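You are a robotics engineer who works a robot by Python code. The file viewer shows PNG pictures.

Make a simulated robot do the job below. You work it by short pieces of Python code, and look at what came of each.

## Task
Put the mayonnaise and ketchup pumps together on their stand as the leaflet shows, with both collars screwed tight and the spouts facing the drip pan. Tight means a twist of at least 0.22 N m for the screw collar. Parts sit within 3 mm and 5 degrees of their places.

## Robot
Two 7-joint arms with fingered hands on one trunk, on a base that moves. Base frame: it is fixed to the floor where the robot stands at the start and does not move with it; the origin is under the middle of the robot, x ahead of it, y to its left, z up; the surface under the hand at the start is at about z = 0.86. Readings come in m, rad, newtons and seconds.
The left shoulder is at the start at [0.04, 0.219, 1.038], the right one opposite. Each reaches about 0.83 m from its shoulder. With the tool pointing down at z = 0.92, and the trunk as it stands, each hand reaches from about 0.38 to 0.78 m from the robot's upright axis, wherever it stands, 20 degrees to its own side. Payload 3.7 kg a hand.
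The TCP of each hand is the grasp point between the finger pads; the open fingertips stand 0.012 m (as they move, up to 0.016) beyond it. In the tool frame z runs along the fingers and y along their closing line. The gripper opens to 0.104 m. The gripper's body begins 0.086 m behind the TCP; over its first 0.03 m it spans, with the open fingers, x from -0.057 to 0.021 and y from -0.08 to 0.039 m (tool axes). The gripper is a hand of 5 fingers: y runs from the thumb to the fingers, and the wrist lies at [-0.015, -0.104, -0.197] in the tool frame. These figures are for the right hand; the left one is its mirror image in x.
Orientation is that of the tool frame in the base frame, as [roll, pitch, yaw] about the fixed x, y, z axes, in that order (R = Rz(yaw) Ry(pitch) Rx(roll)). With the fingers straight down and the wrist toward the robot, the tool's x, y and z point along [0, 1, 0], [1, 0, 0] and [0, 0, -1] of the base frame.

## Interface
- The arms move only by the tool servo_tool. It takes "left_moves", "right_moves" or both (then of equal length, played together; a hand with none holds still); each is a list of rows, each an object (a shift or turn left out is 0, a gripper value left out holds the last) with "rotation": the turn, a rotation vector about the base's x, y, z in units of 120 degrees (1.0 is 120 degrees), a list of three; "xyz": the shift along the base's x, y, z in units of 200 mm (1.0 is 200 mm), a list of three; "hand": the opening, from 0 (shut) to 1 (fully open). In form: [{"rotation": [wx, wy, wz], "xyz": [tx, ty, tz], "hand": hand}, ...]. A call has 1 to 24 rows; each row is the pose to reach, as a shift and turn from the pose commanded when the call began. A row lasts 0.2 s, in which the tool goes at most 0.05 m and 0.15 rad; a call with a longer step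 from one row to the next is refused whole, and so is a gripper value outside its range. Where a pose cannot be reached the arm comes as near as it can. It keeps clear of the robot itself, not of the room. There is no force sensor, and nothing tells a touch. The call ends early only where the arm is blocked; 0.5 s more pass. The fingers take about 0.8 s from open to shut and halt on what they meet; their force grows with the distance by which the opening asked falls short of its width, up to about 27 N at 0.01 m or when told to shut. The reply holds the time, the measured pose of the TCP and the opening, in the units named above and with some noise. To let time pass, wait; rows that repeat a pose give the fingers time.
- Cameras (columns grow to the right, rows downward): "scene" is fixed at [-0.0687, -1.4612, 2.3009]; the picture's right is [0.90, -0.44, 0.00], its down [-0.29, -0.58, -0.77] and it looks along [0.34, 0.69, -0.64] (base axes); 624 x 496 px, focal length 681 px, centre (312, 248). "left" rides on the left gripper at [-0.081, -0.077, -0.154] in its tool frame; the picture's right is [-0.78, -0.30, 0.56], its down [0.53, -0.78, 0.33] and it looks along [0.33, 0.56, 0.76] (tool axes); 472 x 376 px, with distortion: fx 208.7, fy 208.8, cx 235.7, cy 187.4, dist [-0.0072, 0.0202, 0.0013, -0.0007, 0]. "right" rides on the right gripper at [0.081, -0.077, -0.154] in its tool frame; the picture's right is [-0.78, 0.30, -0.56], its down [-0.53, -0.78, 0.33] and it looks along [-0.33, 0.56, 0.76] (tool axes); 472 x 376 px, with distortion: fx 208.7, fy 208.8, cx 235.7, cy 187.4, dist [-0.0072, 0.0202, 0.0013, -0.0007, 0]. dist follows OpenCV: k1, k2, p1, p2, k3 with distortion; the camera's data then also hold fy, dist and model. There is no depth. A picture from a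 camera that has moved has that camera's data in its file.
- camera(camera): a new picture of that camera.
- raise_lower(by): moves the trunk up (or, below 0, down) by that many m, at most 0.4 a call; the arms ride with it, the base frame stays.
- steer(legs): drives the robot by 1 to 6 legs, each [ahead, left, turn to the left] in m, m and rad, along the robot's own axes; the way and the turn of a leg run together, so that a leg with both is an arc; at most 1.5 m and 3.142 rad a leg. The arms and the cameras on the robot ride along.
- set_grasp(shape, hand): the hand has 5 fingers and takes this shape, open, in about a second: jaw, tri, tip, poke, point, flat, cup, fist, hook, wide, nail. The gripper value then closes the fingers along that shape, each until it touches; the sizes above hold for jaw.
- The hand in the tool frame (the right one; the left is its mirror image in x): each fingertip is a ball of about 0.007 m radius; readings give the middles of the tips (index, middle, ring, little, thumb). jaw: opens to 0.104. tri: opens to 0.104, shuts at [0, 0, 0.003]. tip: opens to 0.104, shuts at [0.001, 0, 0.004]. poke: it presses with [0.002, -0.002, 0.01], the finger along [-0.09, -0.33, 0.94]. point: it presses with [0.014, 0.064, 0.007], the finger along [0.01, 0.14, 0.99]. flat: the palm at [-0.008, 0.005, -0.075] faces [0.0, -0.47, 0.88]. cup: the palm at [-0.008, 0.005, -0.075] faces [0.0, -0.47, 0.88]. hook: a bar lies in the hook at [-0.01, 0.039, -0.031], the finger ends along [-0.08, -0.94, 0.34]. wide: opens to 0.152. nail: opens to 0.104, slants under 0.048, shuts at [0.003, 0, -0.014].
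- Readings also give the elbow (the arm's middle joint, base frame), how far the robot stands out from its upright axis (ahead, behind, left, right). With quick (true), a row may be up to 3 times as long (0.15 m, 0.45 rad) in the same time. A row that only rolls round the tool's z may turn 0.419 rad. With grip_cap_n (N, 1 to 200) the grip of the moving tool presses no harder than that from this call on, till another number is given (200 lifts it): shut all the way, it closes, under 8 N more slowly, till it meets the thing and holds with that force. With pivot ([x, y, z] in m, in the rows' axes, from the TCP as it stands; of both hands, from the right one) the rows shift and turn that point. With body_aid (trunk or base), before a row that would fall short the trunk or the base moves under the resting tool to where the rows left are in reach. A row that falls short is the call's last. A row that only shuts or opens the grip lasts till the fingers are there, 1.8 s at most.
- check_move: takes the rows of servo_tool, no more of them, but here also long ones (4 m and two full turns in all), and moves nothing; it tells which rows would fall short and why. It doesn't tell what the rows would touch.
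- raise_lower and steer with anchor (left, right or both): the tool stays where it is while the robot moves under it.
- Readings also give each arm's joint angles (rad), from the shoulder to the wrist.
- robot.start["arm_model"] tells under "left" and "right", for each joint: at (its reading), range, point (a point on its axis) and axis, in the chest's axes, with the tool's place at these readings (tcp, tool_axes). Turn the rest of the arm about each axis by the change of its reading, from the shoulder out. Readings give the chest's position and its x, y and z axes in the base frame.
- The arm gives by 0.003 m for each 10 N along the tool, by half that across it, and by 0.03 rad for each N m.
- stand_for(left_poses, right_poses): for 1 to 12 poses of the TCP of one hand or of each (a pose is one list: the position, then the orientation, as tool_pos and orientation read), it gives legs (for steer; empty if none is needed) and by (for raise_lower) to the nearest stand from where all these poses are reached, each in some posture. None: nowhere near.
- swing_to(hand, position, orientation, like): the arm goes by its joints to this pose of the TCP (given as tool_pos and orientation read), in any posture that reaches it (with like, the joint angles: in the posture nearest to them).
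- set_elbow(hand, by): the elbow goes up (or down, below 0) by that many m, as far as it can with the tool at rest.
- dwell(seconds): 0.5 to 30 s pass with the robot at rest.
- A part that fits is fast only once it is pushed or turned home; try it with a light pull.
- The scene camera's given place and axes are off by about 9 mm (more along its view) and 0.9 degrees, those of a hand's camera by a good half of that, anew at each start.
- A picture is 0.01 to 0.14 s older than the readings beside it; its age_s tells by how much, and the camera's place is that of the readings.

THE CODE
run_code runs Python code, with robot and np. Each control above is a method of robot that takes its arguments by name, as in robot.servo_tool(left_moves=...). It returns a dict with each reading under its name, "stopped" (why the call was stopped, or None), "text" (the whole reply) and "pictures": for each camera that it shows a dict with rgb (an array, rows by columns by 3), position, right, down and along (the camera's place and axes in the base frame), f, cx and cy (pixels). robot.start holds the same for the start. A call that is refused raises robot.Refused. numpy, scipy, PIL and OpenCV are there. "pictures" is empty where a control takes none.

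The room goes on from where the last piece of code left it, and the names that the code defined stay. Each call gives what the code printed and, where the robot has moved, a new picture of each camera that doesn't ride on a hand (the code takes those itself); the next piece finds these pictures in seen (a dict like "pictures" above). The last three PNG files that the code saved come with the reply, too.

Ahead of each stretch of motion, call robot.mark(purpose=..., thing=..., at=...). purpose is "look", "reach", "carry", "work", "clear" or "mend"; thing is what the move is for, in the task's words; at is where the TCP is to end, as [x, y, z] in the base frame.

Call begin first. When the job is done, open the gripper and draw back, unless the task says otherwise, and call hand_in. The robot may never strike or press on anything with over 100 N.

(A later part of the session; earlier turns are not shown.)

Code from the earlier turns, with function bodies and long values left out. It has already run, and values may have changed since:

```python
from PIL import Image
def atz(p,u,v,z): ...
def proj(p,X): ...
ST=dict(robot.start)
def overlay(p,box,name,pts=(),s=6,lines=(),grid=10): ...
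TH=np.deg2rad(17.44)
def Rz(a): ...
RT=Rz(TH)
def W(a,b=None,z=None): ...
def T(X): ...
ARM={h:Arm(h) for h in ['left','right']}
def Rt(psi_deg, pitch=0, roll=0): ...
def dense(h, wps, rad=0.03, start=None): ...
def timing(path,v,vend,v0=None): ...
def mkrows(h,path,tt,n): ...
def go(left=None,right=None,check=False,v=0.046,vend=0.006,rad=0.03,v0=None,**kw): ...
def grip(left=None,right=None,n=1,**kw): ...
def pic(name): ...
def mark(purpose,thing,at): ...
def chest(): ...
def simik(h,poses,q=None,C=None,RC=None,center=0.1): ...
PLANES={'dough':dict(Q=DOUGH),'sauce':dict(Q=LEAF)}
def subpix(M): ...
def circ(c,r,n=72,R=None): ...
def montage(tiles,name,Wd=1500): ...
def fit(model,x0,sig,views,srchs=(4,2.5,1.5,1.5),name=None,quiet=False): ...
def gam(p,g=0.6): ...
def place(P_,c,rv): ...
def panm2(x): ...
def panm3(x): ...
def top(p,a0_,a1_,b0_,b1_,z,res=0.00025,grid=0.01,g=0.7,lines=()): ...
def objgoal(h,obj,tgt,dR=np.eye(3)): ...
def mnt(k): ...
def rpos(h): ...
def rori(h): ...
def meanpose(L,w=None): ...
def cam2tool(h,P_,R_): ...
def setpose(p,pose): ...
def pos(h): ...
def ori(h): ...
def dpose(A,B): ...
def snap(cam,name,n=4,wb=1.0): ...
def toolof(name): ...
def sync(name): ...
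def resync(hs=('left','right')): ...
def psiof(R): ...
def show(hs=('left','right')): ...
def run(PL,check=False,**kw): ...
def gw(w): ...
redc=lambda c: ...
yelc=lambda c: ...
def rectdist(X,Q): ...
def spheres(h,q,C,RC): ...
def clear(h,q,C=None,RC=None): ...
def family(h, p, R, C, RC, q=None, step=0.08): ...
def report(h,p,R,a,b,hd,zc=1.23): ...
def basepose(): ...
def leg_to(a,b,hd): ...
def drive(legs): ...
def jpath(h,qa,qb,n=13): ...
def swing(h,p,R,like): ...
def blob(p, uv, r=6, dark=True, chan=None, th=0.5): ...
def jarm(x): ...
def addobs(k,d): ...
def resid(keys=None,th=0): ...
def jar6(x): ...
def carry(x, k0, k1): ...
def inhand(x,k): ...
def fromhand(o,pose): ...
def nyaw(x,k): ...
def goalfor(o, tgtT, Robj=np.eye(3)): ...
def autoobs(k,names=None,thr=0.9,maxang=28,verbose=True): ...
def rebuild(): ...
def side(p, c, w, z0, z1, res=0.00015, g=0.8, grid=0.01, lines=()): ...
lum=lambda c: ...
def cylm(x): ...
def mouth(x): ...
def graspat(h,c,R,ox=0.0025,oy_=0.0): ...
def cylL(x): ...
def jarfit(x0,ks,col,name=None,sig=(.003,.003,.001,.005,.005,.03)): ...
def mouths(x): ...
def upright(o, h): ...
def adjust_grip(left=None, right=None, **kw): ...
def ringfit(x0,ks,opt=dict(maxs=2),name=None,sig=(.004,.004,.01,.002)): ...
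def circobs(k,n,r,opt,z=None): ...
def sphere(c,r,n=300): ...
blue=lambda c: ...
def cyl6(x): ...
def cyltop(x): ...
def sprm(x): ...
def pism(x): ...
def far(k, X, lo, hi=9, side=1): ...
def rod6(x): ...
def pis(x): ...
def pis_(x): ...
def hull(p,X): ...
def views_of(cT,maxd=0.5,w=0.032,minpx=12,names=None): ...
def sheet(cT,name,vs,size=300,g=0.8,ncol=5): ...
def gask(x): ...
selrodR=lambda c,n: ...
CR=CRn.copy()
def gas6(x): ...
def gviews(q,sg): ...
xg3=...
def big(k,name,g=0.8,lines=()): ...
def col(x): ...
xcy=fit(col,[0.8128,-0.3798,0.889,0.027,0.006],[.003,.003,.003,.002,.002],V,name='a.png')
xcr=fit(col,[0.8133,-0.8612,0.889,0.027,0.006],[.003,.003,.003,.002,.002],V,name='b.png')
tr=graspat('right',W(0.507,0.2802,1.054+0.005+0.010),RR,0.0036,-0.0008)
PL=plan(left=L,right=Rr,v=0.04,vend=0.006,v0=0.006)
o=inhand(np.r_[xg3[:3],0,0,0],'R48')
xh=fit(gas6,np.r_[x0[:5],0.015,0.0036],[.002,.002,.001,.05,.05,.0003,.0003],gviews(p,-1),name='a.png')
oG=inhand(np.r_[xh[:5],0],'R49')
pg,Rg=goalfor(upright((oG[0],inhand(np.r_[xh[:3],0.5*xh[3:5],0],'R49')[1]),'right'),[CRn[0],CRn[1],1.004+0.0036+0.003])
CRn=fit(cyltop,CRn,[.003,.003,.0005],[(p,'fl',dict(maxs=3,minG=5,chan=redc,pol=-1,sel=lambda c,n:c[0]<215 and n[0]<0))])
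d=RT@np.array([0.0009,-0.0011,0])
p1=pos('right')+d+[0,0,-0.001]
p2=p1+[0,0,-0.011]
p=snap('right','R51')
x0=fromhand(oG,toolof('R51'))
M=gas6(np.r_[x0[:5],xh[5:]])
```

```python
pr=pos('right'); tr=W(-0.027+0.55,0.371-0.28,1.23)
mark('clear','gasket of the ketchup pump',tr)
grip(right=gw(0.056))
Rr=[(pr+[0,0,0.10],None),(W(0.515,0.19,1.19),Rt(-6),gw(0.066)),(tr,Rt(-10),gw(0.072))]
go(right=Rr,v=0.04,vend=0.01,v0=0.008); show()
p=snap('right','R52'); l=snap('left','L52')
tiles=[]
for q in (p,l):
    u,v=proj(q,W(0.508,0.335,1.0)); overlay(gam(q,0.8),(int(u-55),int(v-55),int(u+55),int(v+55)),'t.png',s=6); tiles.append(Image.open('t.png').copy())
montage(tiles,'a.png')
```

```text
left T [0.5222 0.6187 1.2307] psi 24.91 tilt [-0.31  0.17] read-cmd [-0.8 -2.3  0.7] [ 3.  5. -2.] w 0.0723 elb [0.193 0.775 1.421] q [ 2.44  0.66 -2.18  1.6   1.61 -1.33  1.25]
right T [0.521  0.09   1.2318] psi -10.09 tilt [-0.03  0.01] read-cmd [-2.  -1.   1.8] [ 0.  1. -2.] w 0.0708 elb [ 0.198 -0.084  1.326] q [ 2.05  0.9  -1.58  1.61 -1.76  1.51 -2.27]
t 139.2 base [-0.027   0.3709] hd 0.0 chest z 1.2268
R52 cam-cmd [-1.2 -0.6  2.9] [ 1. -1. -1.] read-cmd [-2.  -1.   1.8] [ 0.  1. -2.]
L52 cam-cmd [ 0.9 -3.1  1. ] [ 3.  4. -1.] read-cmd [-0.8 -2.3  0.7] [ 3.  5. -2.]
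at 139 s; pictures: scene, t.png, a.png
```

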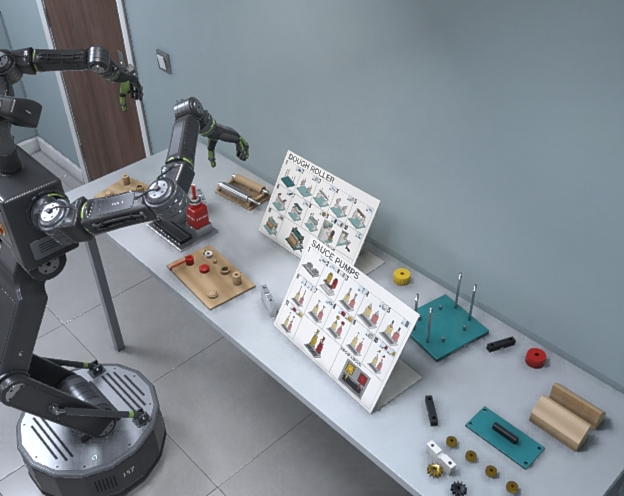

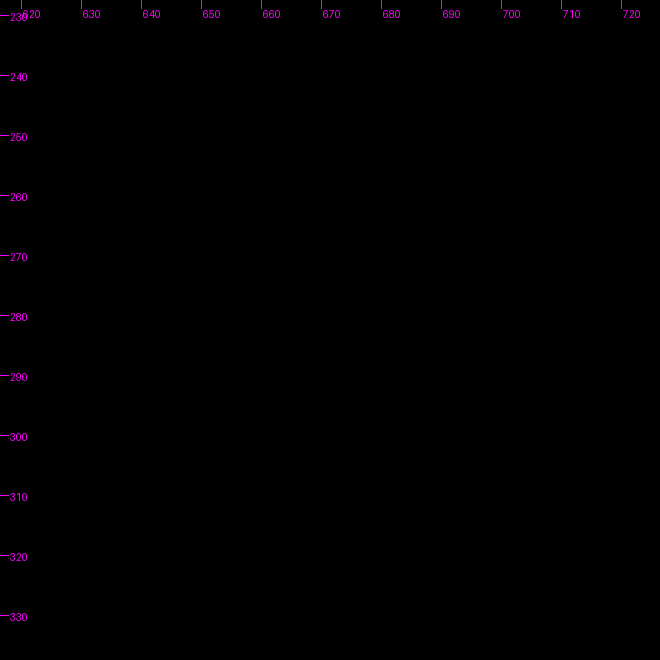

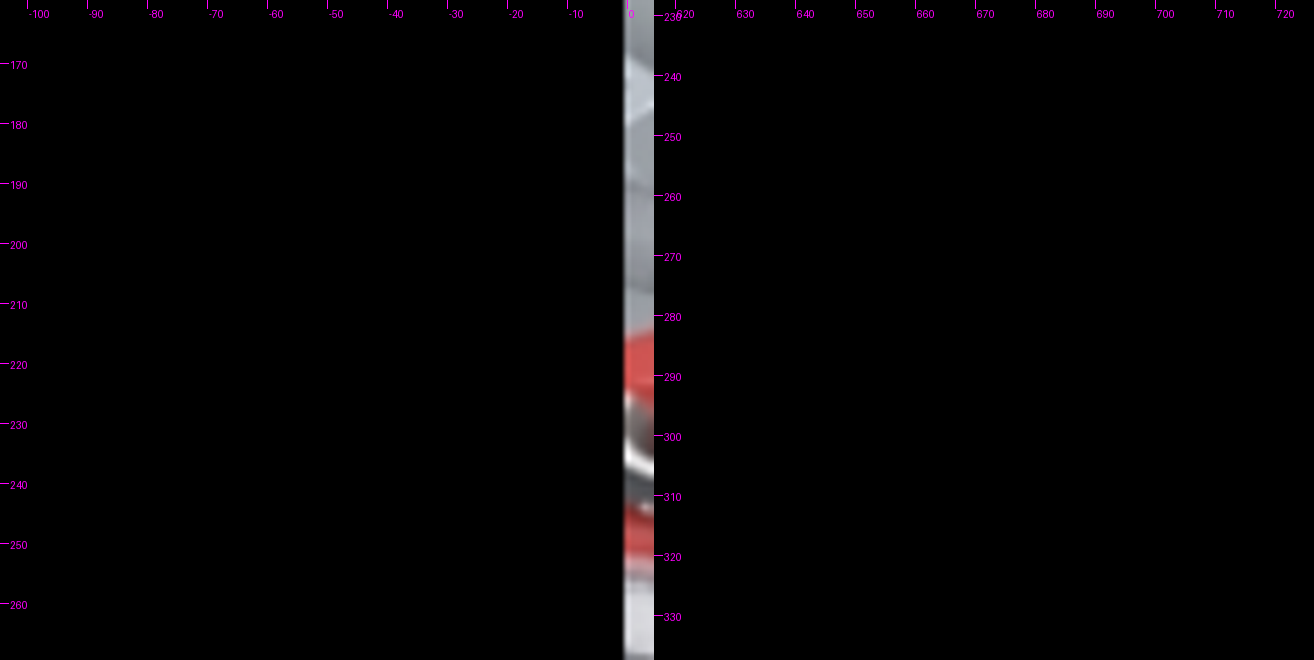

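```python
RODS=np.array([[0.8079,-0.5902],[0.7999,-0.6463],[0.6456,-0.6149],[0.6544,-0.5568]])
def clear2(h,q,C,RC):
    X,r,nm=spheres(h,q,C,RC); XT=np.array([T(x) for x in X])
    ds=rectdist(X,PLANES['sauce']['Q'])-r; dd=rectdist(X,PLANES['dough']['Q'])-r
    dr=np.min([np.sqrt(((XT[:,:2]-ro)**2).sum(1)+np.maximum(0,XT[:,2]-1.02)**2) for ro in RODS],0)-r-0.004
    dw=0.895-XT[:,0]-r
    return ' '.join('%s %.3f %s'%(k,d.min(),nm[d.argmin()]) for k,d in (('sauce',ds),('dough',dd),('rods',dr),('wall',dw)))
def simpath(h,wps,start,C,RC,q=None):
    D=dense(h,wps,0.03,start); tt=timing(D,0.04,0.006,None); rows=mkrows(h,D,tt,int(np.ceil(tt[-1])))
    for (q_,ok),r in zip(simik(h,rows,q=q,C=C,RC=RC),rows):
        print(ok,np.round(T(r[0]),3),'elb',round((C+RC@ARM[h].fk(q_)[2][3])[2],2),clear2(h,q_,C,RC))
    return q_
C=W(0.18,-0.57,1.227); RC=Rz(TH)
yl=graspat('left',W(0.812,-0.381,0.879),Rt(25),0.002,0)
simpath('left',[(W(0.785,-0.41,1.14),Rt(25)),(yl+[0,0,0.06],None),(yl,None)],(W(0.73,-0.32,1.23),Rt(25),0.7),C,RC)
rr=graspat('right',W(0.8134,-0.8613,0.879),Rt(-10),0.002,0)
simpath('right',[(rr+[0,0,0.08],None),(rr,None)],(W(0.73,-0.85,1.23),Rt(-10),0.7),C,RC)
```

```text
True [ 0.737 -0.332  1.218] elb 1.39 sauce 0.171 thumb dough 0.084 fing rods 0.265 thumb wall 0.090 fing
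True [ 0.75  -0.352  1.198] elb 1.37 sauce 0.174 thumb dough 0.061 fing rods 0.238 thumb wall 0.078 fing
True [ 0.764 -0.376  1.174] elb 1.36 sauce 0.182 thumb dough 0.043 fing rods 0.208 thumb wall 0.063 fing
True [ 0.779 -0.399  1.149] elb 1.34 sauce 0.163 elbow dough 0.044 fing rods 0.180 thumb wall 0.049 fing
True [ 0.789 -0.406  1.114] elb 1.32 sauce 0.137 elbow dough 0.049 fing rods 0.159 thumb wall 0.039 fing
True [ 0.794 -0.402  1.078] elb 1.29 sauce 0.111 elbow dough 0.049 fing rods 0.150 thumb wall 0.034 fing
True [ 0.799 -0.397  1.042] elb 1.27 sauce 0.084 elbow dough 0.047 fing rods 0.148 thumb wall 0.029 fing
True [ 0.804 -0.392  1.005] elb 1.24 sauce 0.057 elbow dough 0.050 fing rods 0.143 cam wall 0.024 fing
True [ 0.809 -0.387  0.969] elb 1.22 sauce 0.030 elbow dough 0.054 hand rods 0.115 cam wall 0.019 fing
True [ 0.812 -0.384  0.934] elb 1.19 sauce 0.003 elbow dough 0.058 hand rods 0.093 cam wall 0.016 fing
True [ 0.813 -0.383  0.907] elb 1.17 sauce -0.018 elbow dough 0.061 hand rods 0.079 cam wall 0.015 fing
True [ 0.813 -0.383  0.889] elb 1.16 sauce -0.035 elbow dough 0.065 hand rods 0.072 cam wall 0.015 fing
True [ 0.813 -0.383  0.879] elb 1.15 sauce -0.045 elbow dough 0.067 hand rods 0.070 cam wall 0.015 fing
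True [ 0.735 -0.851  1.213] elb 1.32 sauce 0.245 thumb dough 0.518 cam rods 0.265 fing wall 0.089 fing
True [ 0.745 -0.852  1.182] elb 1.31 sauce 0.244 thumb dough 0.503 cam rods 0.246 fing wall 0.080 fing
True [ 0.756 -0.853  1.147] elb 1.29 sauce 0.247 thumb dough 0.488 cam rods 0.227 fing wall 0.069 fing
True [ 0.767 -0.854  1.112] elb 1.28 sauce 0.234 cam dough 0.476 cam rods 0.212 fing wall 0.058 fing
True [ 0.778 -0.855  1.076] elb 1.27 sauce 0.224 cam dough 0.465 cam rods 0.201 thumb wall 0.047 fing
True [ 0.789 -0.857  1.041] elb 1.25 sauce 0.220 cam dough 0.458 cam rods 0.192 thumb wall 0.036 fing
True [ 0.799 -0.858  1.005] elb 1.24 sauce 0.221 cam dough 0.453 cam rods 0.164 cam wall 0.025 fing
True [ 0.81  -0.859  0.97 ] elb 1.22 sauce 0.223 fore dough 0.450 cam rods 0.136 cam wall 0.015 fing
True [ 0.814 -0.859  0.935] elb 1.2 sauce 0.220 fore dough 0.449 cam rods 0.114 cam wall 0.011 fing
True [ 0.814 -0.859  0.907] elb 1.19 sauce 0.217 fore dough 0.448 cam rods 0.102 cam wall 0.011 fing
True [ 0.814 -0.859  0.889] elb 1.18 sauce 0.217 fore dough 0.448 cam rods 0.097 cam wall 0.011 fing
True [ 0.814 -0.859  0.879] elb 1.18 sauce 0.217 fore dough 0.448 cam rods 0.094 cam wall 0.011 fing
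at 139 s; pictures: none, as the robot has not moved
```

```python
mark('reach','screw collars',W(0.73,-0.32,1.23))
lg=leg_to(0.18,-0.565,0); print(lg)
r=drive([lg]); print(r.get('stopped')); show()
p=snap('right','R53'); l=snap('left','L53')
big('L53','a.png'); big('R53','b.png')
```

```text
[0.20668063196413813, -0.9359974774890013, -0.0006145784521888742]
None
left T [ 0.7273 -0.3388  1.2292] psi 24.28 tilt [-0.28  0.12] read-cmd [0. 0. 0.] [0. 0. 0.] w 0.0723 elb [ 0.397 -0.18   1.423] q [ 2.44  0.66 -2.18  1.6   1.61 -1.33  1.25]
right T [ 0.7183 -0.8661  1.232 ] psi -10.90 tilt [ 0.02 -0.06] read-cmd [0. 0. 0.] [0. 0. 0.] w 0.0708 elb [ 0.398 -1.036  1.325] q [ 2.05  0.9  -1.58  1.61 -1.76  1.51 -2.27]
t 144.8 base [ 0.1732 -0.5785] hd -0.8 chest z 1.2266
R53 cam-cmd [-0.4  0.5  0.7] [ 1. -0.  1.] read-cmd [0. 0. 0.] [0. 0. 0.]
L53 cam-cmd [-0.  -1.1  1.1] [-1. -2.  0.] read-cmd [0. 0. 0.] [0. 0. 0.]
at 145 s; pictures: scene, a.png, b.png
```

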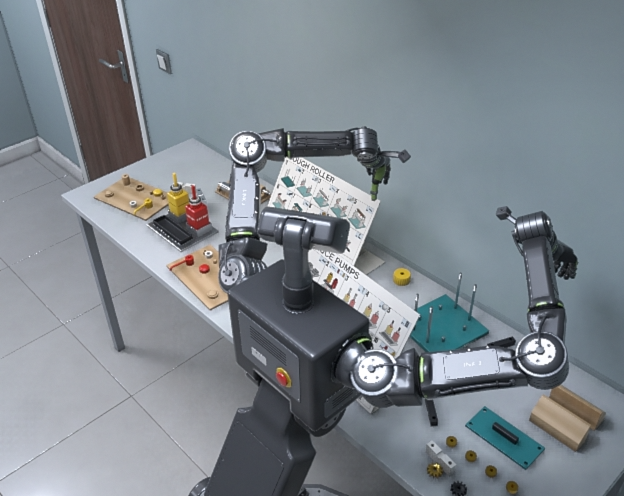

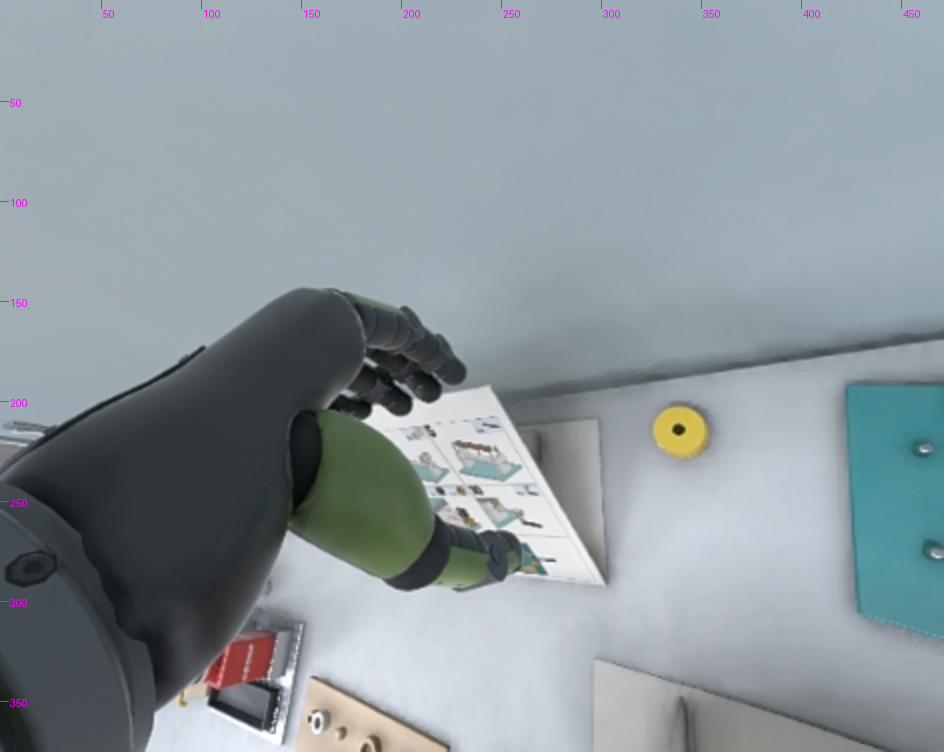

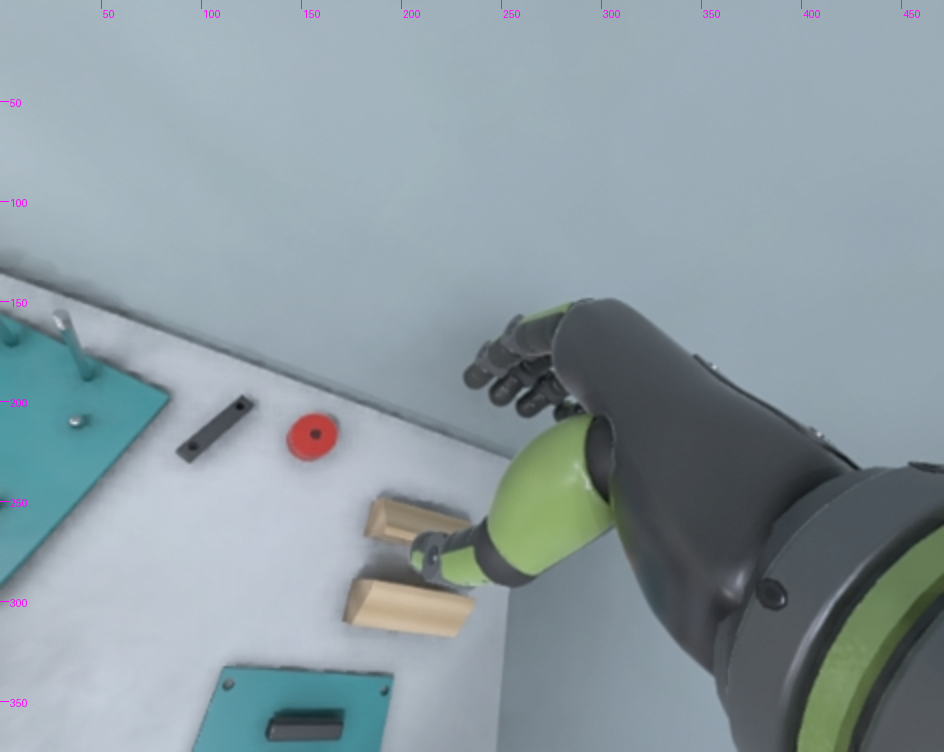

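```python
l=pic('L53'); p=pic('R53')
def colv(q,ch): return [(q,'out',dict(maxs=4,minG=6,chan=ch,pol=1)),(q,'hole',dict(maxs=2,minG=6,chan=(lum if ch is yelc else redc),pol=-1))]
xcy1=fit(col,np.r_[xcy[:2],0.8895,0.0259,0.0062],[.005,.005,.0005,.0005,.001],colv(l,yelc))
xcr1=fit(col,np.r_[xcr[:2],0.8895,0.0259,0.0058],[.005,.005,.0005,.0005,.001],colv(p,redc))
yl=graspat('left',W(xcy1[0],xcy1[1],0.879),Rt(25),0.003,0); rr=graspat('right',W(xcr1[0],xcr1[1],0.879),Rt(-10),0.003,0)
L=[(W(0.775,-0.41,1.15),Rt(25)),(W(0.797,-0.398,1.03),None)]
Rr=[(W(0.78,-0.86,1.12),Rt(-10)),(W(0.80,-0.859,1.0),None)]
if go(left=L,right=Rr,check=True)['ok']:
    mark('reach','screw collars',yl)
    go(left=L,right=Rr,v=0.04,vend=0.012,v0=0.012); show()
    C,RC=chest()
    for h in ('left','right'): print(h,clear2(h,np.array(ST[h+'_joint angles']),C,RC))
    p=snap('right','R54'); l=snap('left','L54')
    big('L54','a.png'); big('R54','b.png')
```

```text
fit [ 0.8126 -0.3819  0.8895  0.0258  0.0063] 
 +- [0.0002 0.0002 0.0005 0.0002 0.0003]
   [('L53', 'out', 79, 0.09), ('L53', 'hole', 24, 0.09)]
fit [ 0.8119 -0.8614  0.8895  0.0256  0.0055] 
 +- [0.0003 0.0002 0.0005 0.0002 0.0003]
   [('R53', 'out', 75, 0.08), ('R53', 'hole', 24, 0.06)]
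8 rows: in reach
left T [ 0.7962 -0.3969  1.0295] psi 24.74 tilt [-0.03 -0.14] read-cmd [-0.8  1.1 -0.5] [-2.  1. -5.] w 0.0723 elb [ 0.491 -0.23   1.322] q [ 1.94  0.48 -2.16  1.48  1.26 -1.11  1.56]
right T [ 0.8012 -0.8609  0.9981] psi -9.69 tilt [0.16 0.03] read-cmd [ 1.2 -1.9 -1.9] [ 1. -3.  5.] w 0.0708 elb [ 0.443 -1.015  1.233] q [ 1.6   0.8  -1.72  1.46 -2.07  1.03 -2.15]
t 147.4 base [ 0.1732 -0.5784] hd -0.8 chest z 1.2266
left sauce 0.120 elbow dough 0.048 fing rods 0.145 thumb wall 0.032 fing
right sauce 0.221 cam dough 0.456 cam rods 0.162 cam wall 0.025 fing
R54 cam-cmd [ 0.9 -0.1 -0.4] [ 2. -5.  5.] read-cmd [ 1.2 -1.9 -1.9] [ 1. -3.  5.]
L54 cam-cmd [-0.3  0.8  0.9] [-3. -0. -6.] read-cmd [-0.8  1.1 -0.5] [-2.  1. -5.]
at 147 s; pictures: scene, a.png, b.png
```

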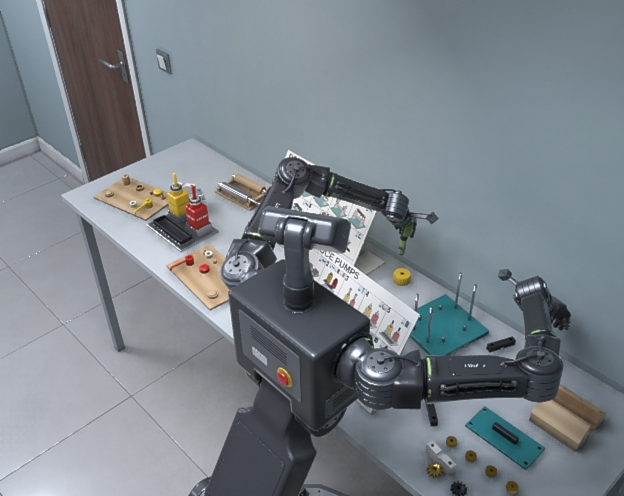

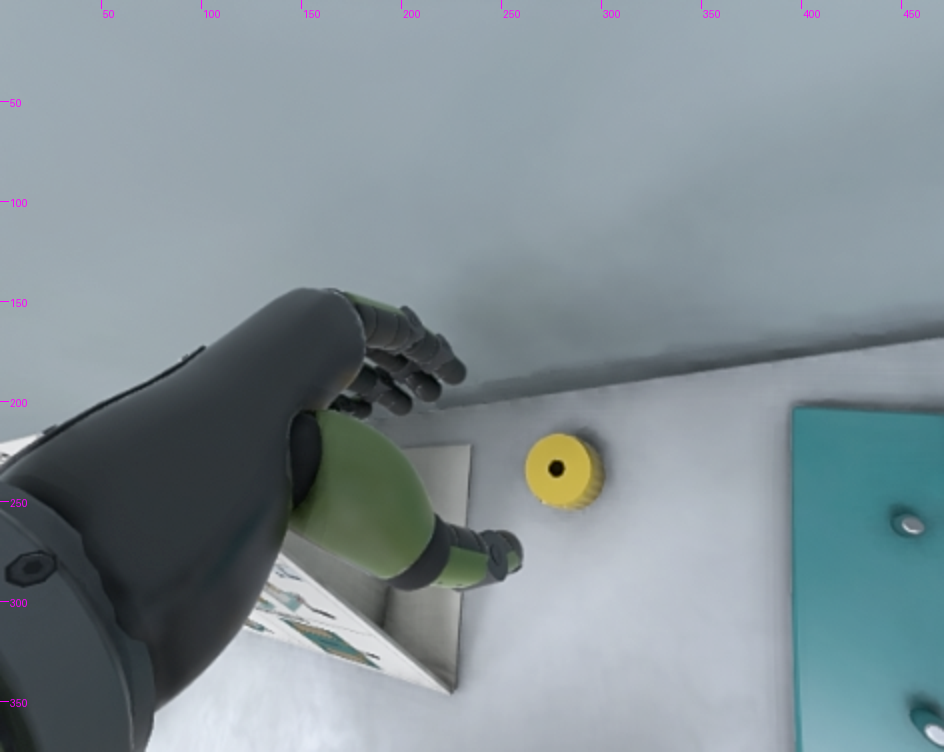

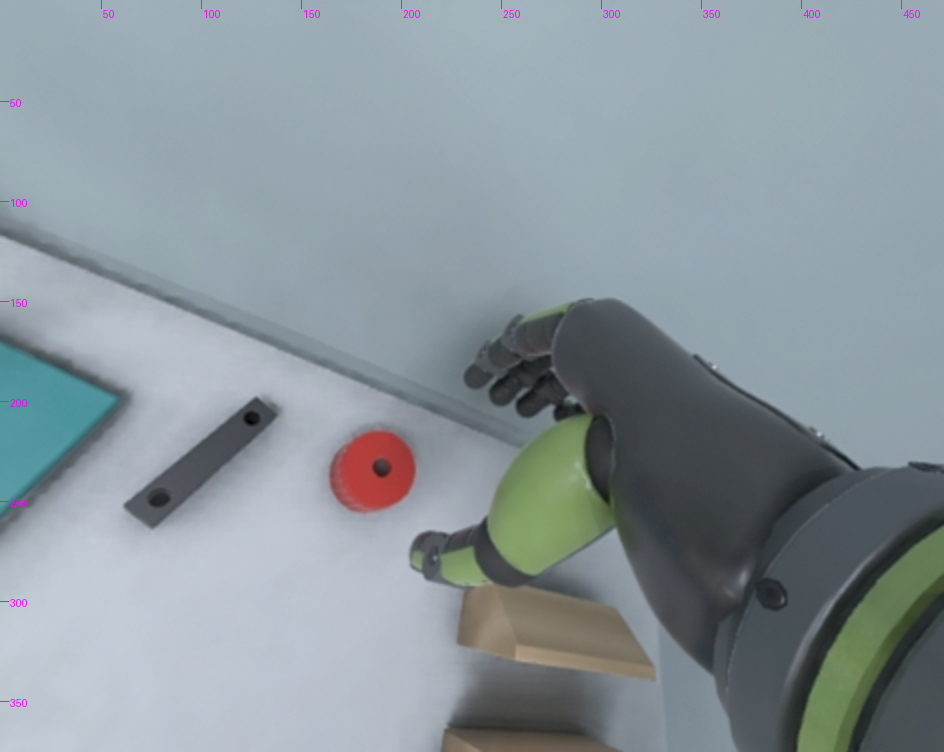

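```python
l=pic('L54'); p=pic('R54')
xcy1=fit(col,xcy1,[.005,.005,.0005,.0005,.001],colv(l,yelc))
xcr1=fit(col,xcr1,[.005,.005,.0005,.0005,.001],colv(p,redc))
print([np.round(T(atz(p,u,v,0.861)),3) for u,v in ((229,320),(233,294))])
yl=graspat('left',W(xcy1[0],xcy1[1],0.879),Rt(25),0.003,0)
C,RC=chest()
for z in (0.93,0.879):
    F=family('left',np.r_[yl[:2],z],Rt(25),C,RC,q=np.array(ST['left_joint angles']))
    for q in F[::3]:
        if q[2]<-1.7: print(z,np.round(q,2),round((C+RC@ARM['left'].fk(q)[2][3])[2],3),clear2('left',q,C,RC))
```

```text
fit [ 0.8122 -0.3823  0.8896  0.0259  0.0063] 
 +- [0.0001 0.0002 0.0005 0.0001 0.0002]
   [('L54', 'out', 116, 0.11), ('L54', 'hole', 26, 0.22)]
fit [ 0.814  -0.8614  0.8899  0.0259  0.006 ] 
 +- [0.0001 0.0002 0.0004 0.0001 0.0002]
   [('R54', 'out', 129, 0.11), ('R54', 'hole', 27, 0.26)]
[array([ 0.721, -0.962,  0.861]), array([ 0.755, -0.963,  0.861])]
0.93 [ 1.87  0.31 -2.49  1.33  1.29 -0.79  1.72] 1.301 sauce 0.084 elbow dough 0.060 hand rods 0.089 cam wall 0.014 fing
0.93 [ 1.8   0.39 -2.33  1.33  1.2  -0.9   1.67] 1.281 sauce 0.070 elbow dough 0.060 hand rods 0.089 cam wall 0.014 fing
0.93 [ 1.71  0.45 -2.17  1.33  1.1  -0.99  1.62] 1.258 sauce 0.053 elbow dough 0.060 hand rods 0.089 cam wall 0.014 fing
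0.93 [ 1.62  0.49 -2.    1.33  1.01 -1.08  1.56] 1.234 sauce 0.037 elbow dough 0.060 hand rods 0.089 cam wall 0.014 fing
0.93 [ 1.53  0.52 -1.83  1.33  0.92 -1.16  1.5 ] 1.209 sauce 0.016 elbow dough 0.060 hand rods 0.089 cam wall 0.014 fing
0.879 [ 1.76  0.27 -2.52  1.26  1.23 -0.73  1.8 ] 1.268 sauce 0.055 elbow dough 0.069 hand rods 0.067 cam wall 0.014 fing
0.879 [ 1.69  0.35 -2.36  1.26  1.13 -0.83  1.74] 1.25 sauce 0.041 elbow dough 0.069 hand rods 0.067 cam wall 0.014 fing
0.879 [ 1.62  0.41 -2.2   1.26  1.04 -0.92  1.68] 1.229 sauce 0.027 elbow dough 0.069 hand rods 0.067 cam wall 0.014 fing
0.879 [ 1.53  0.46 -2.03  1.26  0.95 -1.    1.61] 1.206 sauce 0.008 elbow dough 0.069 hand rods 0.067 cam wall 0.014 fing
0.879 [ 1.44  0.49 -1.86  1.26  0.86 -1.08  1.54] 1.183 sauce -0.014 elbow dough 0.069 hand rods 0.067 cam wall 0.014 fing
at 147 s; pictures: none, as the robot has not moved
```

```python
sync('L54'); sync('R54')
yl=graspat('left',W(xcy1[0],xcy1[1],0.882),Rt(25),0.003,0); rr=graspat('right',W(xcr1[0],xcr1[1],0.882),Rt(-10),0.003,0)
L=[(yl+[0,0,0.075],Rt(25)),(yl+[0,0,0.04],None,gw(0.068))]
Rr=[(rr+[0,0,0.065],Rt(-10)),(rr+[0,0,0.04],None,gw(0.068))]
mark('reach','screw collars',yl)
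go(left=L,right=Rr,v=0.025,vend=0.008,v0=0.01); show()
C,RC=chest()
for h in ('left','right'): print(h,clear2(h,np.array(ST[h+'_joint angles']),C,RC))
p=snap('right','R55'); l=snap('left','L55')
xcy1=fit(col,xcy1,[.005,.005,.0005,.0005,.001],colv(l,yelc))
xcr1=fit(col,xcr1,[.005,.005,.0005,.0005,.001],colv(p,redc))
big('L55','a.png'); big('R55','b.png')
```

```text
left T [ 0.8119 -0.3836  0.9216] psi 25.09 tilt [-0.08  0.09] read-cmd [-1.6  1.5 -0.4] [2. 1. 1.] w 0.0692 elb [ 0.512 -0.239  1.254] q [ 1.68  0.45 -2.15  1.33  1.07 -1.    1.63]
right T [ 0.8147 -0.8599  0.9212] psi -10.21 tilt [-0.13  0.14] read-cmd [ 0.2 -1.5 -0.8] [ 2.  2. -4.] w 0.0681 elb [ 0.46  -0.999  1.202] q [ 1.48  0.72 -1.78  1.31 -2.14  0.88 -2.1 ]
t 149.8 base [ 0.1732 -0.5784] hd -0.8 chest z 1.2294
left sauce 0.047 elbow dough 0.063 hand rods 0.083 cam wall 0.017 fing
right sauce 0.222 fore dough 0.453 cam rods 0.112 cam wall 0.011 fing
R55 cam-cmd [-0.  -1.1  1.8] [ 1. -0. -4.] read-cmd [ 0.2 -1.5 -0.8] [ 2.  2. -4.]
L55 cam-cmd [-1.3 -0.3  0.9] [2. 1. 4.] read-cmd [-1.6  1.5 -0.4] [2. 1. 1.]
fit [ 0.813  -0.3822  0.8897  0.026   0.0064] 
 +- [0.0001 0.0002 0.0004 0.0001 0.0002]
   [('L55', 'out', 165, 0.17), ('L55', 'hole', 37, 0.51)]
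fit [ 0.8132 -0.8608  0.8902  0.0257  0.006 ] 
 +- [0.0001 0.0002 0.0004 0.0001 0.0002]
   [('R55', 'out', 141, 0.1), ('R55', 'hole', 34, 0.28)]
at 150 s; pictures: scene, a.png, b.png
```

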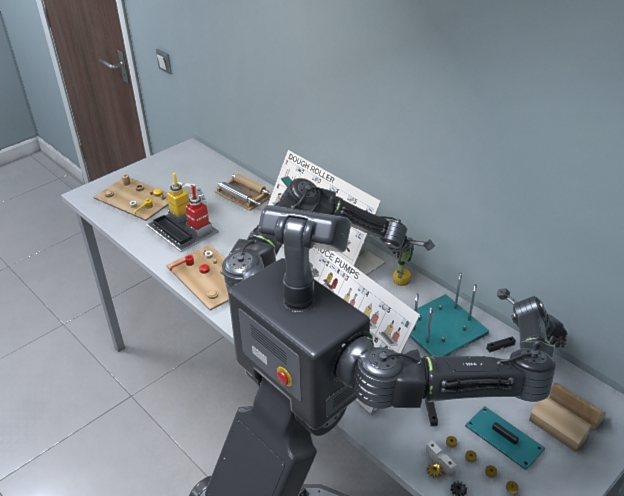

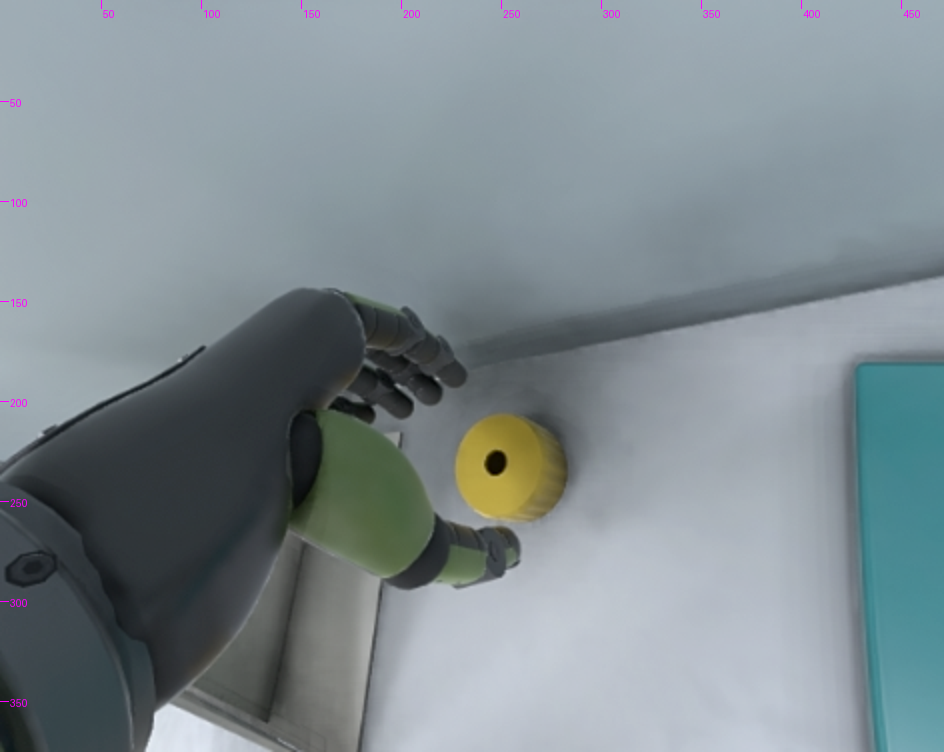

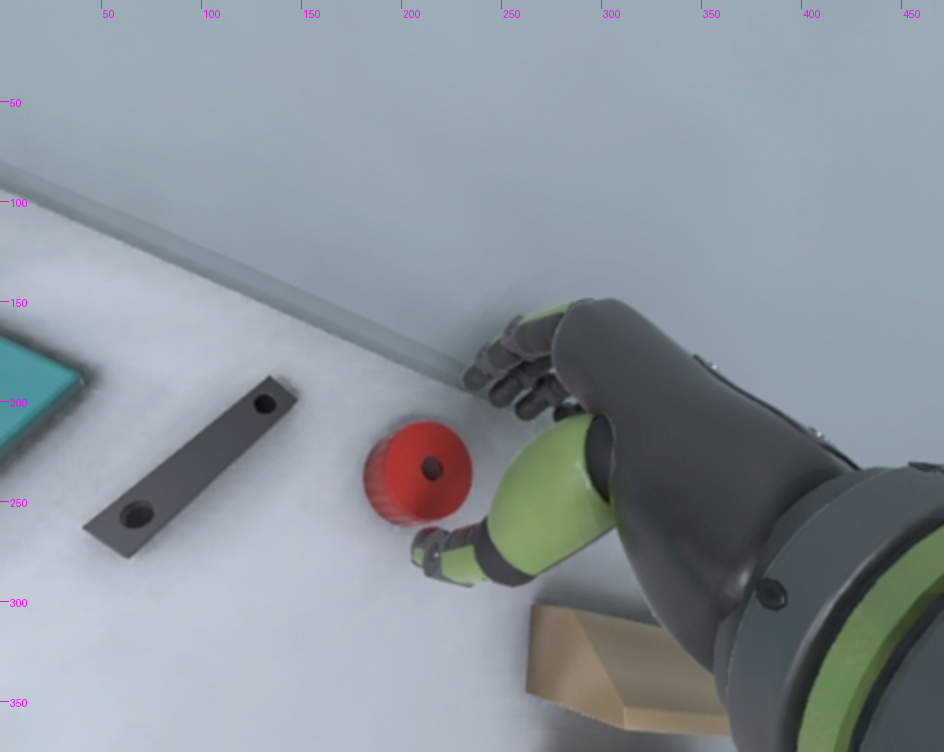

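```python
sync('L55'); sync('R55')
yl=graspat('left',W(xcy1[0],xcy1[1],0.881),Rt(25),0.003,0); rr=graspat('right',W(xcr1[0],xcr1[1],0.881),Rt(-10),0.003,0)
mark('reach','screw collars',yl)
go(left=[(yl+[0,0,0.02],Rt(25)),(yl,None,gw(0.062))],right=[(rr+[0,0,0.02],Rt(-10)),(rr,None,gw(0.062))],v=0.014,vend=0.004,v0=0.006,rad=0.01)
C,RC=chest(); print(clear2('left',np.array(ST['left_joint angles']),C,RC)); show()
p=snap('right','R56'); l=snap('left','L56')
xa=fit(col,xcy1,[.005,.005,.0005,.0005,.001],colv(l,yelc)); xb=fit(col,xcr1,[.005,.005,.0005,.0005,.001],colv(p,redc))
ia=inhand(np.r_[xa[:3],0,0,0],'L56')[0]; ib=inhand(np.r_[xb[:3],0,0,0],'R56')[0]; print(ia,ib)
if np.abs(ia[:2]-[0.003,0]).max()<0.002 and np.abs(ib[:2]-[-0.003,0]).max()<0.002:
    grip(left=0,right=0,grip_cap_n=12); show()
    p=snap('right','R57'); l=snap('left','L57')
    for h in ('left','right'): print(np.array(ST[h+'_fingertips']).reshape(-1,3))
overlay(gam(l,0.7),(175,165,295,295),'a.png',s=7); overlay(gam(p,0.7),(170,165,290,295),'b.png',s=7)
```

```text
sauce 0.025 elbow dough 0.071 hand rods 0.065 cam wall 0.013 fing
left T [ 0.8144 -0.3851  0.8817] psi 25.09 tilt [-0.08  0.09] read-cmd [ 0.1 -0.1  0.7] [2. 1. 1.] w 0.0618 elb [ 0.517 -0.25   1.227] q [ 1.59  0.42 -2.15  1.25  1.02 -0.95  1.65]
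right T [ 0.8148 -0.858   0.8808] psi -10.21 tilt [-0.13  0.14] read-cmd [ 1.1 -0.2 -0.2] [ 2.  2. -4.] w 0.0611 elb [ 0.462 -0.986  1.18 ] q [ 1.4   0.69 -1.79  1.25 -2.2   0.81 -2.06]
t 151.1 base [ 0.1732 -0.5784] hd -0.8 chest z 1.2294
R56 cam-cmd [1.3 0.8 0.8] [ 4.  0. -4.] read-cmd [ 1.1 -0.2 -0.2] [ 2.  2. -4.]
L56 cam-cmd [ 1.5 -1.   0.9] [2. 1. 3.] read-cmd [ 0.1 -0.1  0.7] [2. 1. 1.]
fit [ 0.8119 -0.3822  0.8898  0.0263  0.0065] 
 +- [0.0001 0.0003 0.0003 0.0002 0.0001]
   [('L56', 'out', 89, 0.24), ('L56', 'hole', 30, 0.06)]
fit [ 0.8134 -0.8608  0.8903  0.0257  0.0061] 
 +- [0.0001 0.0002 0.0003 0.0002 0.0001]
   [('R56', 'out', 87, 0.13), ('R56', 'hole', 39, 0.13)]
[ 0.0041 -0.0013 -0.0083] [-0.0032 -0.0006 -0.0091]
left T [ 0.8146 -0.3853  0.8821] psi 25.09 tilt [-0.08  0.09] read-cmd [ 0.3 -0.4  1.1] [2. 1. 1.] w 0.0437 elb [ 0.517 -0.25   1.227] q [ 1.59  0.42 -2.15  1.25  1.02 -0.95  1.65]
right T [ 0.8149 -0.8581  0.8813] psi -10.21 tilt [-0.11  0.25] read-cmd [ 1.2 -0.2  0.3] [ 4.  2. -4.] w 0.045 elb [ 0.462 -0.986  1.18 ] q [ 1.4   0.69 -1.79  1.25 -2.2   0.81 -2.06]
t 152.6 base [ 0.1732 -0.5784] hd -0.8 chest z 1.2294
R57 cam-cmd [1.4 0.8 1.3] [ 4. -0. -5.] read-cmd [ 1.2 -0.2  0.3] [ 4.  2. -4.]
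L57 cam-cmd [ 1.6 -1.2  1.4] [3. 0. 2.] read-cmd [ 0.3 -0.4  1.1] [2. 1. 1.]
[[-0.0055  0.0287  0.0037]
 [ 0.0108  0.0317  0.0034]
 [ 0.028   0.0245  0.0011]
 [ 0.0432  0.0249 -0.012 ]
 [-0.0005 -0.0308  0.0027]]
[[ 0.0052  0.0304  0.0035]
 [-0.0105  0.0313  0.005 ]
 [-0.027   0.0246 -0.0001]
 [-0.0432  0.0262 -0.0119]
 [-0.0002 -0.0312  0.003 ]]
at 153 s; pictures: scene, a.png, b.png
```

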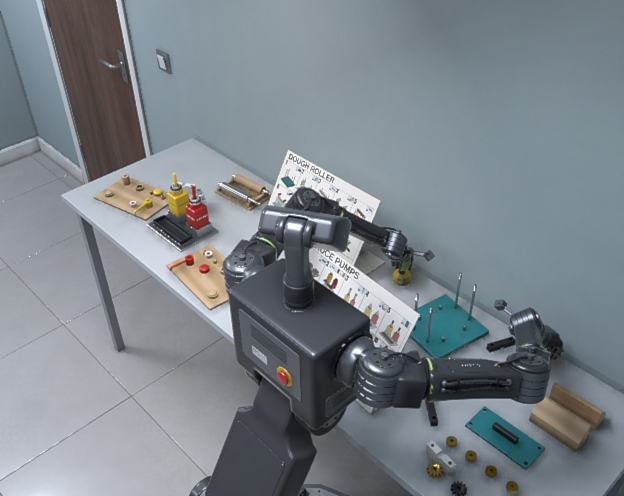

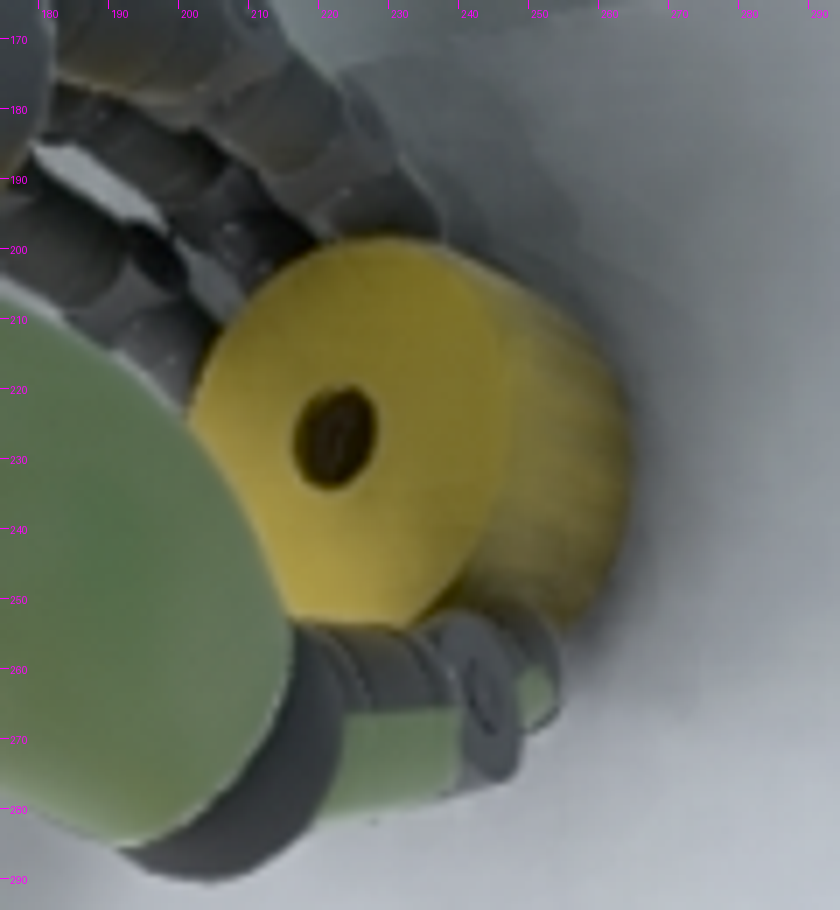

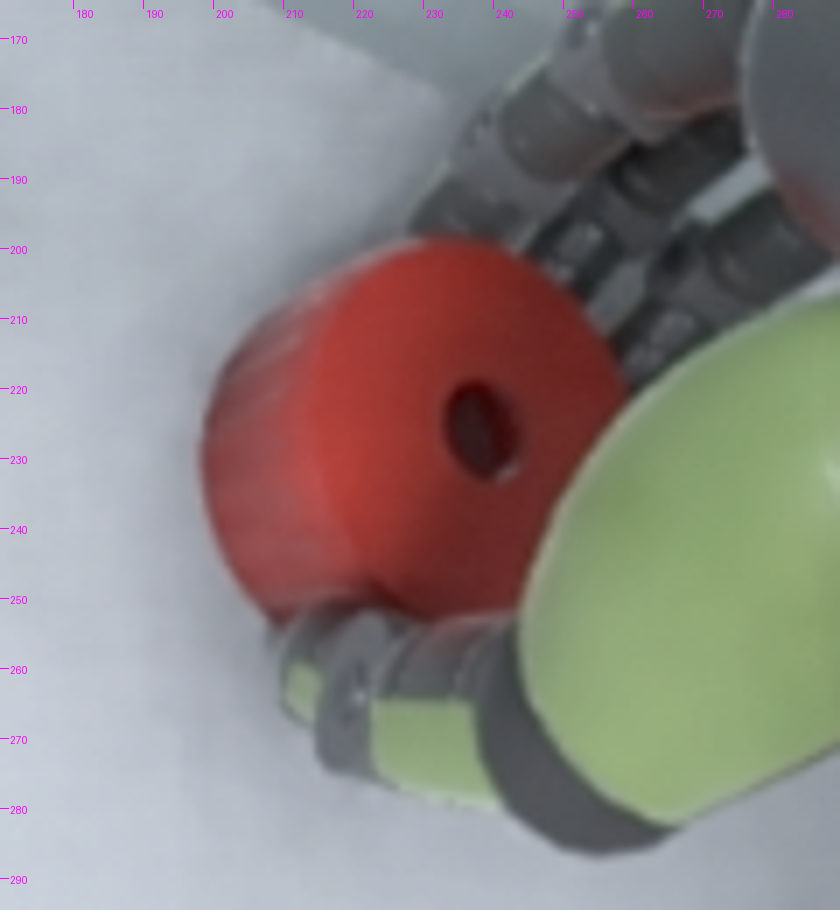

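```python
def col6(x):
    f=lambda P_:place(P_,W(x[:3]),[x[3],x[4],0])
    return {'out':f(np.r_[circ([0,0,0],0.0259),circ([0,0,-0.0285],0.0259)]),'hole':f(circ([0,0,0],x[5]))}
l=pic('L57'); p=pic('R57')
def cviews(q,ch): return [(q,'out',dict(maxs=3,minG=4,chan=ch,pol=1,hm=False,sel=(lambda c,n:c[1]<249 and (c[0]>204 and not(c[0]<218 and c[1]>222))) if q['cam']=='left' else (lambda c,n:c[1]<248 and (c[0]<257 and not(c[0]>242 and c[1]>219))))),(q,'hole',dict(maxs=2,minG=5,chan=(lum if ch is yelc else redc),pol=-1,hm=False))]
xa=fit(col6,[0.812,-0.382,0.8897,0,0,0.0064],[.003,.003,.0005,.005,.005,.0005],cviews(l,yelc),name='a.png')
xb=fit(col6,[0.8134,-0.8608,0.8900,0,0,0.0061],[.003,.003,.0005,.005,.005,.0005],cviews(p,redc),name='b.png')
oCL=inhand(np.r_[xa[:5],0],'L57'); oCR=inhand(np.r_[xb[:5],0],'R57'); print(oCL[0],oCR[0])
for a in (-0.027,0.02,0.06):
  for b in (0.335,):
    C=W(a,b,1.227); RC=Rz(TH)
    for h,c in (('left',(0.508,0.391,0.998)),('right',(0.508,0.279,0.998))):
        out=[]
        for psi in range(120,-271,-30):
            F=family(h,W(c),Rt(psi),C,RC); F=[q for q in F if q[2]<-1.2 and q[0]>1.0]
            out.append('%d:%s'%(psi,'-' if not F else 'q4=%.1f q7 %.1f..%.1f'%(F[0][3],min(q[6] for q in F),max(q[6] for q in F))))
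        print(a,b,h,' | '.join(out))
```

```text
fit [ 0.8119 -0.3822  0.89   -0.0033 -0.0008  0.0063] 
 +- [0.0002 0.0003 0.0004 0.0047 0.0046 0.0002]
   [('L57', 'out', 104, 0.21), ('L57', 'hole', 41, 0.42)]
fit [ 0.8137 -0.8606  0.8903  0.0044 -0.0005  0.0063] 
 +- [0.0002 0.0002 0.0004 0.0046 0.0047 0.0001]
   [('R57', 'out', 100, 0.14), ('R57', 'hole', 40, 0.34)]
[ 0.0043 -0.0014 -0.0082] [-0.003  -0.0004 -0.0088]
-0.027 0.335 left 120:q4=0.6 q7 2.7..2.8 | 90:q4=1.0 q7 2.5..2.6 | 60:q4=1.4 q7 2.2..2.3 | 30:q4=1.6 q7 1.6..2.1 | 0:q4=1.8 q7 1.2..1.8 | -30:q4=1.7 q7 0.6..1.1 | -60:q4=1.6 q7 -0.7..-0.1 | -90:q4=1.3 q7 -1.3..-0.9 | -120:q4=0.9 q7 -1.8..-1.5 | -150:q4=0.4 q7 -2.3..-2.1 | -180:- | -210:- | -240:q4=0.6 q7 2.7..2.8 | -270:q4=1.0 q7 2.5..2.6
-0.027 0.335 right 120:q4=0.9 q7 1.3..1.7 | 90:q4=1.3 q7 1.6..2.3 | 60:q4=1.6 q7 2.4..2.9 | 30:q4=1.7 q7 -2.5..-2.0 | 0:q4=1.8 q7 -2.0..-1.3 | -30:q4=1.6 q7 -1.6..-1.0 | -60:q4=1.4 q7 -1.0..-0.8 | -90:q4=1.0 q7 -0.6..-0.6 | -120:q4=0.6 q7 -0.4..-0.4 | -150:- | -180:- | -210:q4=0.4 q7 0.9..1.0 | -240:q4=0.9 q7 1.2..1.7 | -270:q4=1.3 q7 1.7..2.3
0.02 0.335 left 120:q4=1.0 q7 2.9..3.0 | 90:q4=1.3 q7 2.6..2.8 | 60:q4=1.6 q7 2.4..2.5 | 30:q4=1.8 q7 1.8..2.3 | 0:q4=2.0 q7 1.3..2.0 | -30:q4=1.9 q7 0.7..1.4 | -60:q4=1.8 q7 -0.4..0.1 | -90:q4=1.5 q7 -1.3..-0.7 | -120:q4=1.2 q7 -1.7..-1.3 | -150:q4=1.0 q7 -2.2..-1.8 | -180:q4=0.8 q7 -2.6..-2.4 | -210:q4=0.8 q7 -3.0..-2.9 | -240:q4=1.0 q7 2.9..3.0 | -270:q4=1.3 q7 2.6..2.8
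0.02 0.335 right 120:q4=1.2 q7 1.3..1.9 | 90:q4=1.5 q7 1.7..2.4 | 60:q4=1.8 q7 2.7..2.9 | 30:q4=1.9 q7 -2.4..-1.7 | 0:q4=1.9 q7 -1.9..-1.1 | -30:q4=1.8 q7 -1.3..-0.9 | -60:q4=1.6 q7 -0.8..-0.7 | -90:q4=1.3 q7 -0.5..-0.4 | -120:q4=1.0 q7 -0.2..-0.1 | -150:q4=0.8 q7 0.1..0.3 | -180:q4=0.8 q7 0.5..0.8 | -210:q4=0.9 q7 0.9..1.4 | -240:q4=1.2 q7 1.3..1.9 | -270:q4=1.5 q7 1.7..2.4
0.06 0.335 left 120:- | 90:q4=1.5 q7 2.7..2.9 | 60:q4=1.8 q7 2.5..2.6 | 30:q4=2.0 q7 2.0..2.4 | 0:q4=2.1 q7 1.4..2.2 | -30:q4=2.1 q7 0.8..1.6 | -60:q4=2.0 q7 0.1..0.3 | -90:q4=1.7 q7 -1.3..-0.6 | -120:q4=1.5 q7 -1.7..-1.2 | -150:q4=1.2 q7 -2.1..-1.6 | -180:q4=1.1 q7 -2.5..-2.1 | -210:q4=1.1 q7 -2.9..-2.6 | -240:- | -270:q4=1.5 q7 2.7..2.9
0.06 0.335 right 120:q4=1.5 q7 1.3..2.0 | 90:q4=1.7 q7 1.7..2.6 | 60:q4=1.9 q7 -3.0..-2.9 | 30:q4=2.1 q7 -2.3..-1.5 | 0:q4=2.1 q7 -1.8..-1.0 | -30:q4=2.0 q7 -1.1..-0.7 | -60:q4=1.7 q7 -0.6..-0.5 | -90:q4=1.5 q7 -0.4..-0.2 | -120:q4=1.2 q7 -0.1..0.1 | -150:q4=1.1 q7 0.2..0.5 | -180:q4=1.1 q7 0.6..1.0 | -210:q4=1.2 q7 0.9..1.5 | -240:q4=1.5 q7 1.3..2.0 | -270:q4=1.7 q7 1.8..2.5
at 153 s; pictures: a.png, b.png
```

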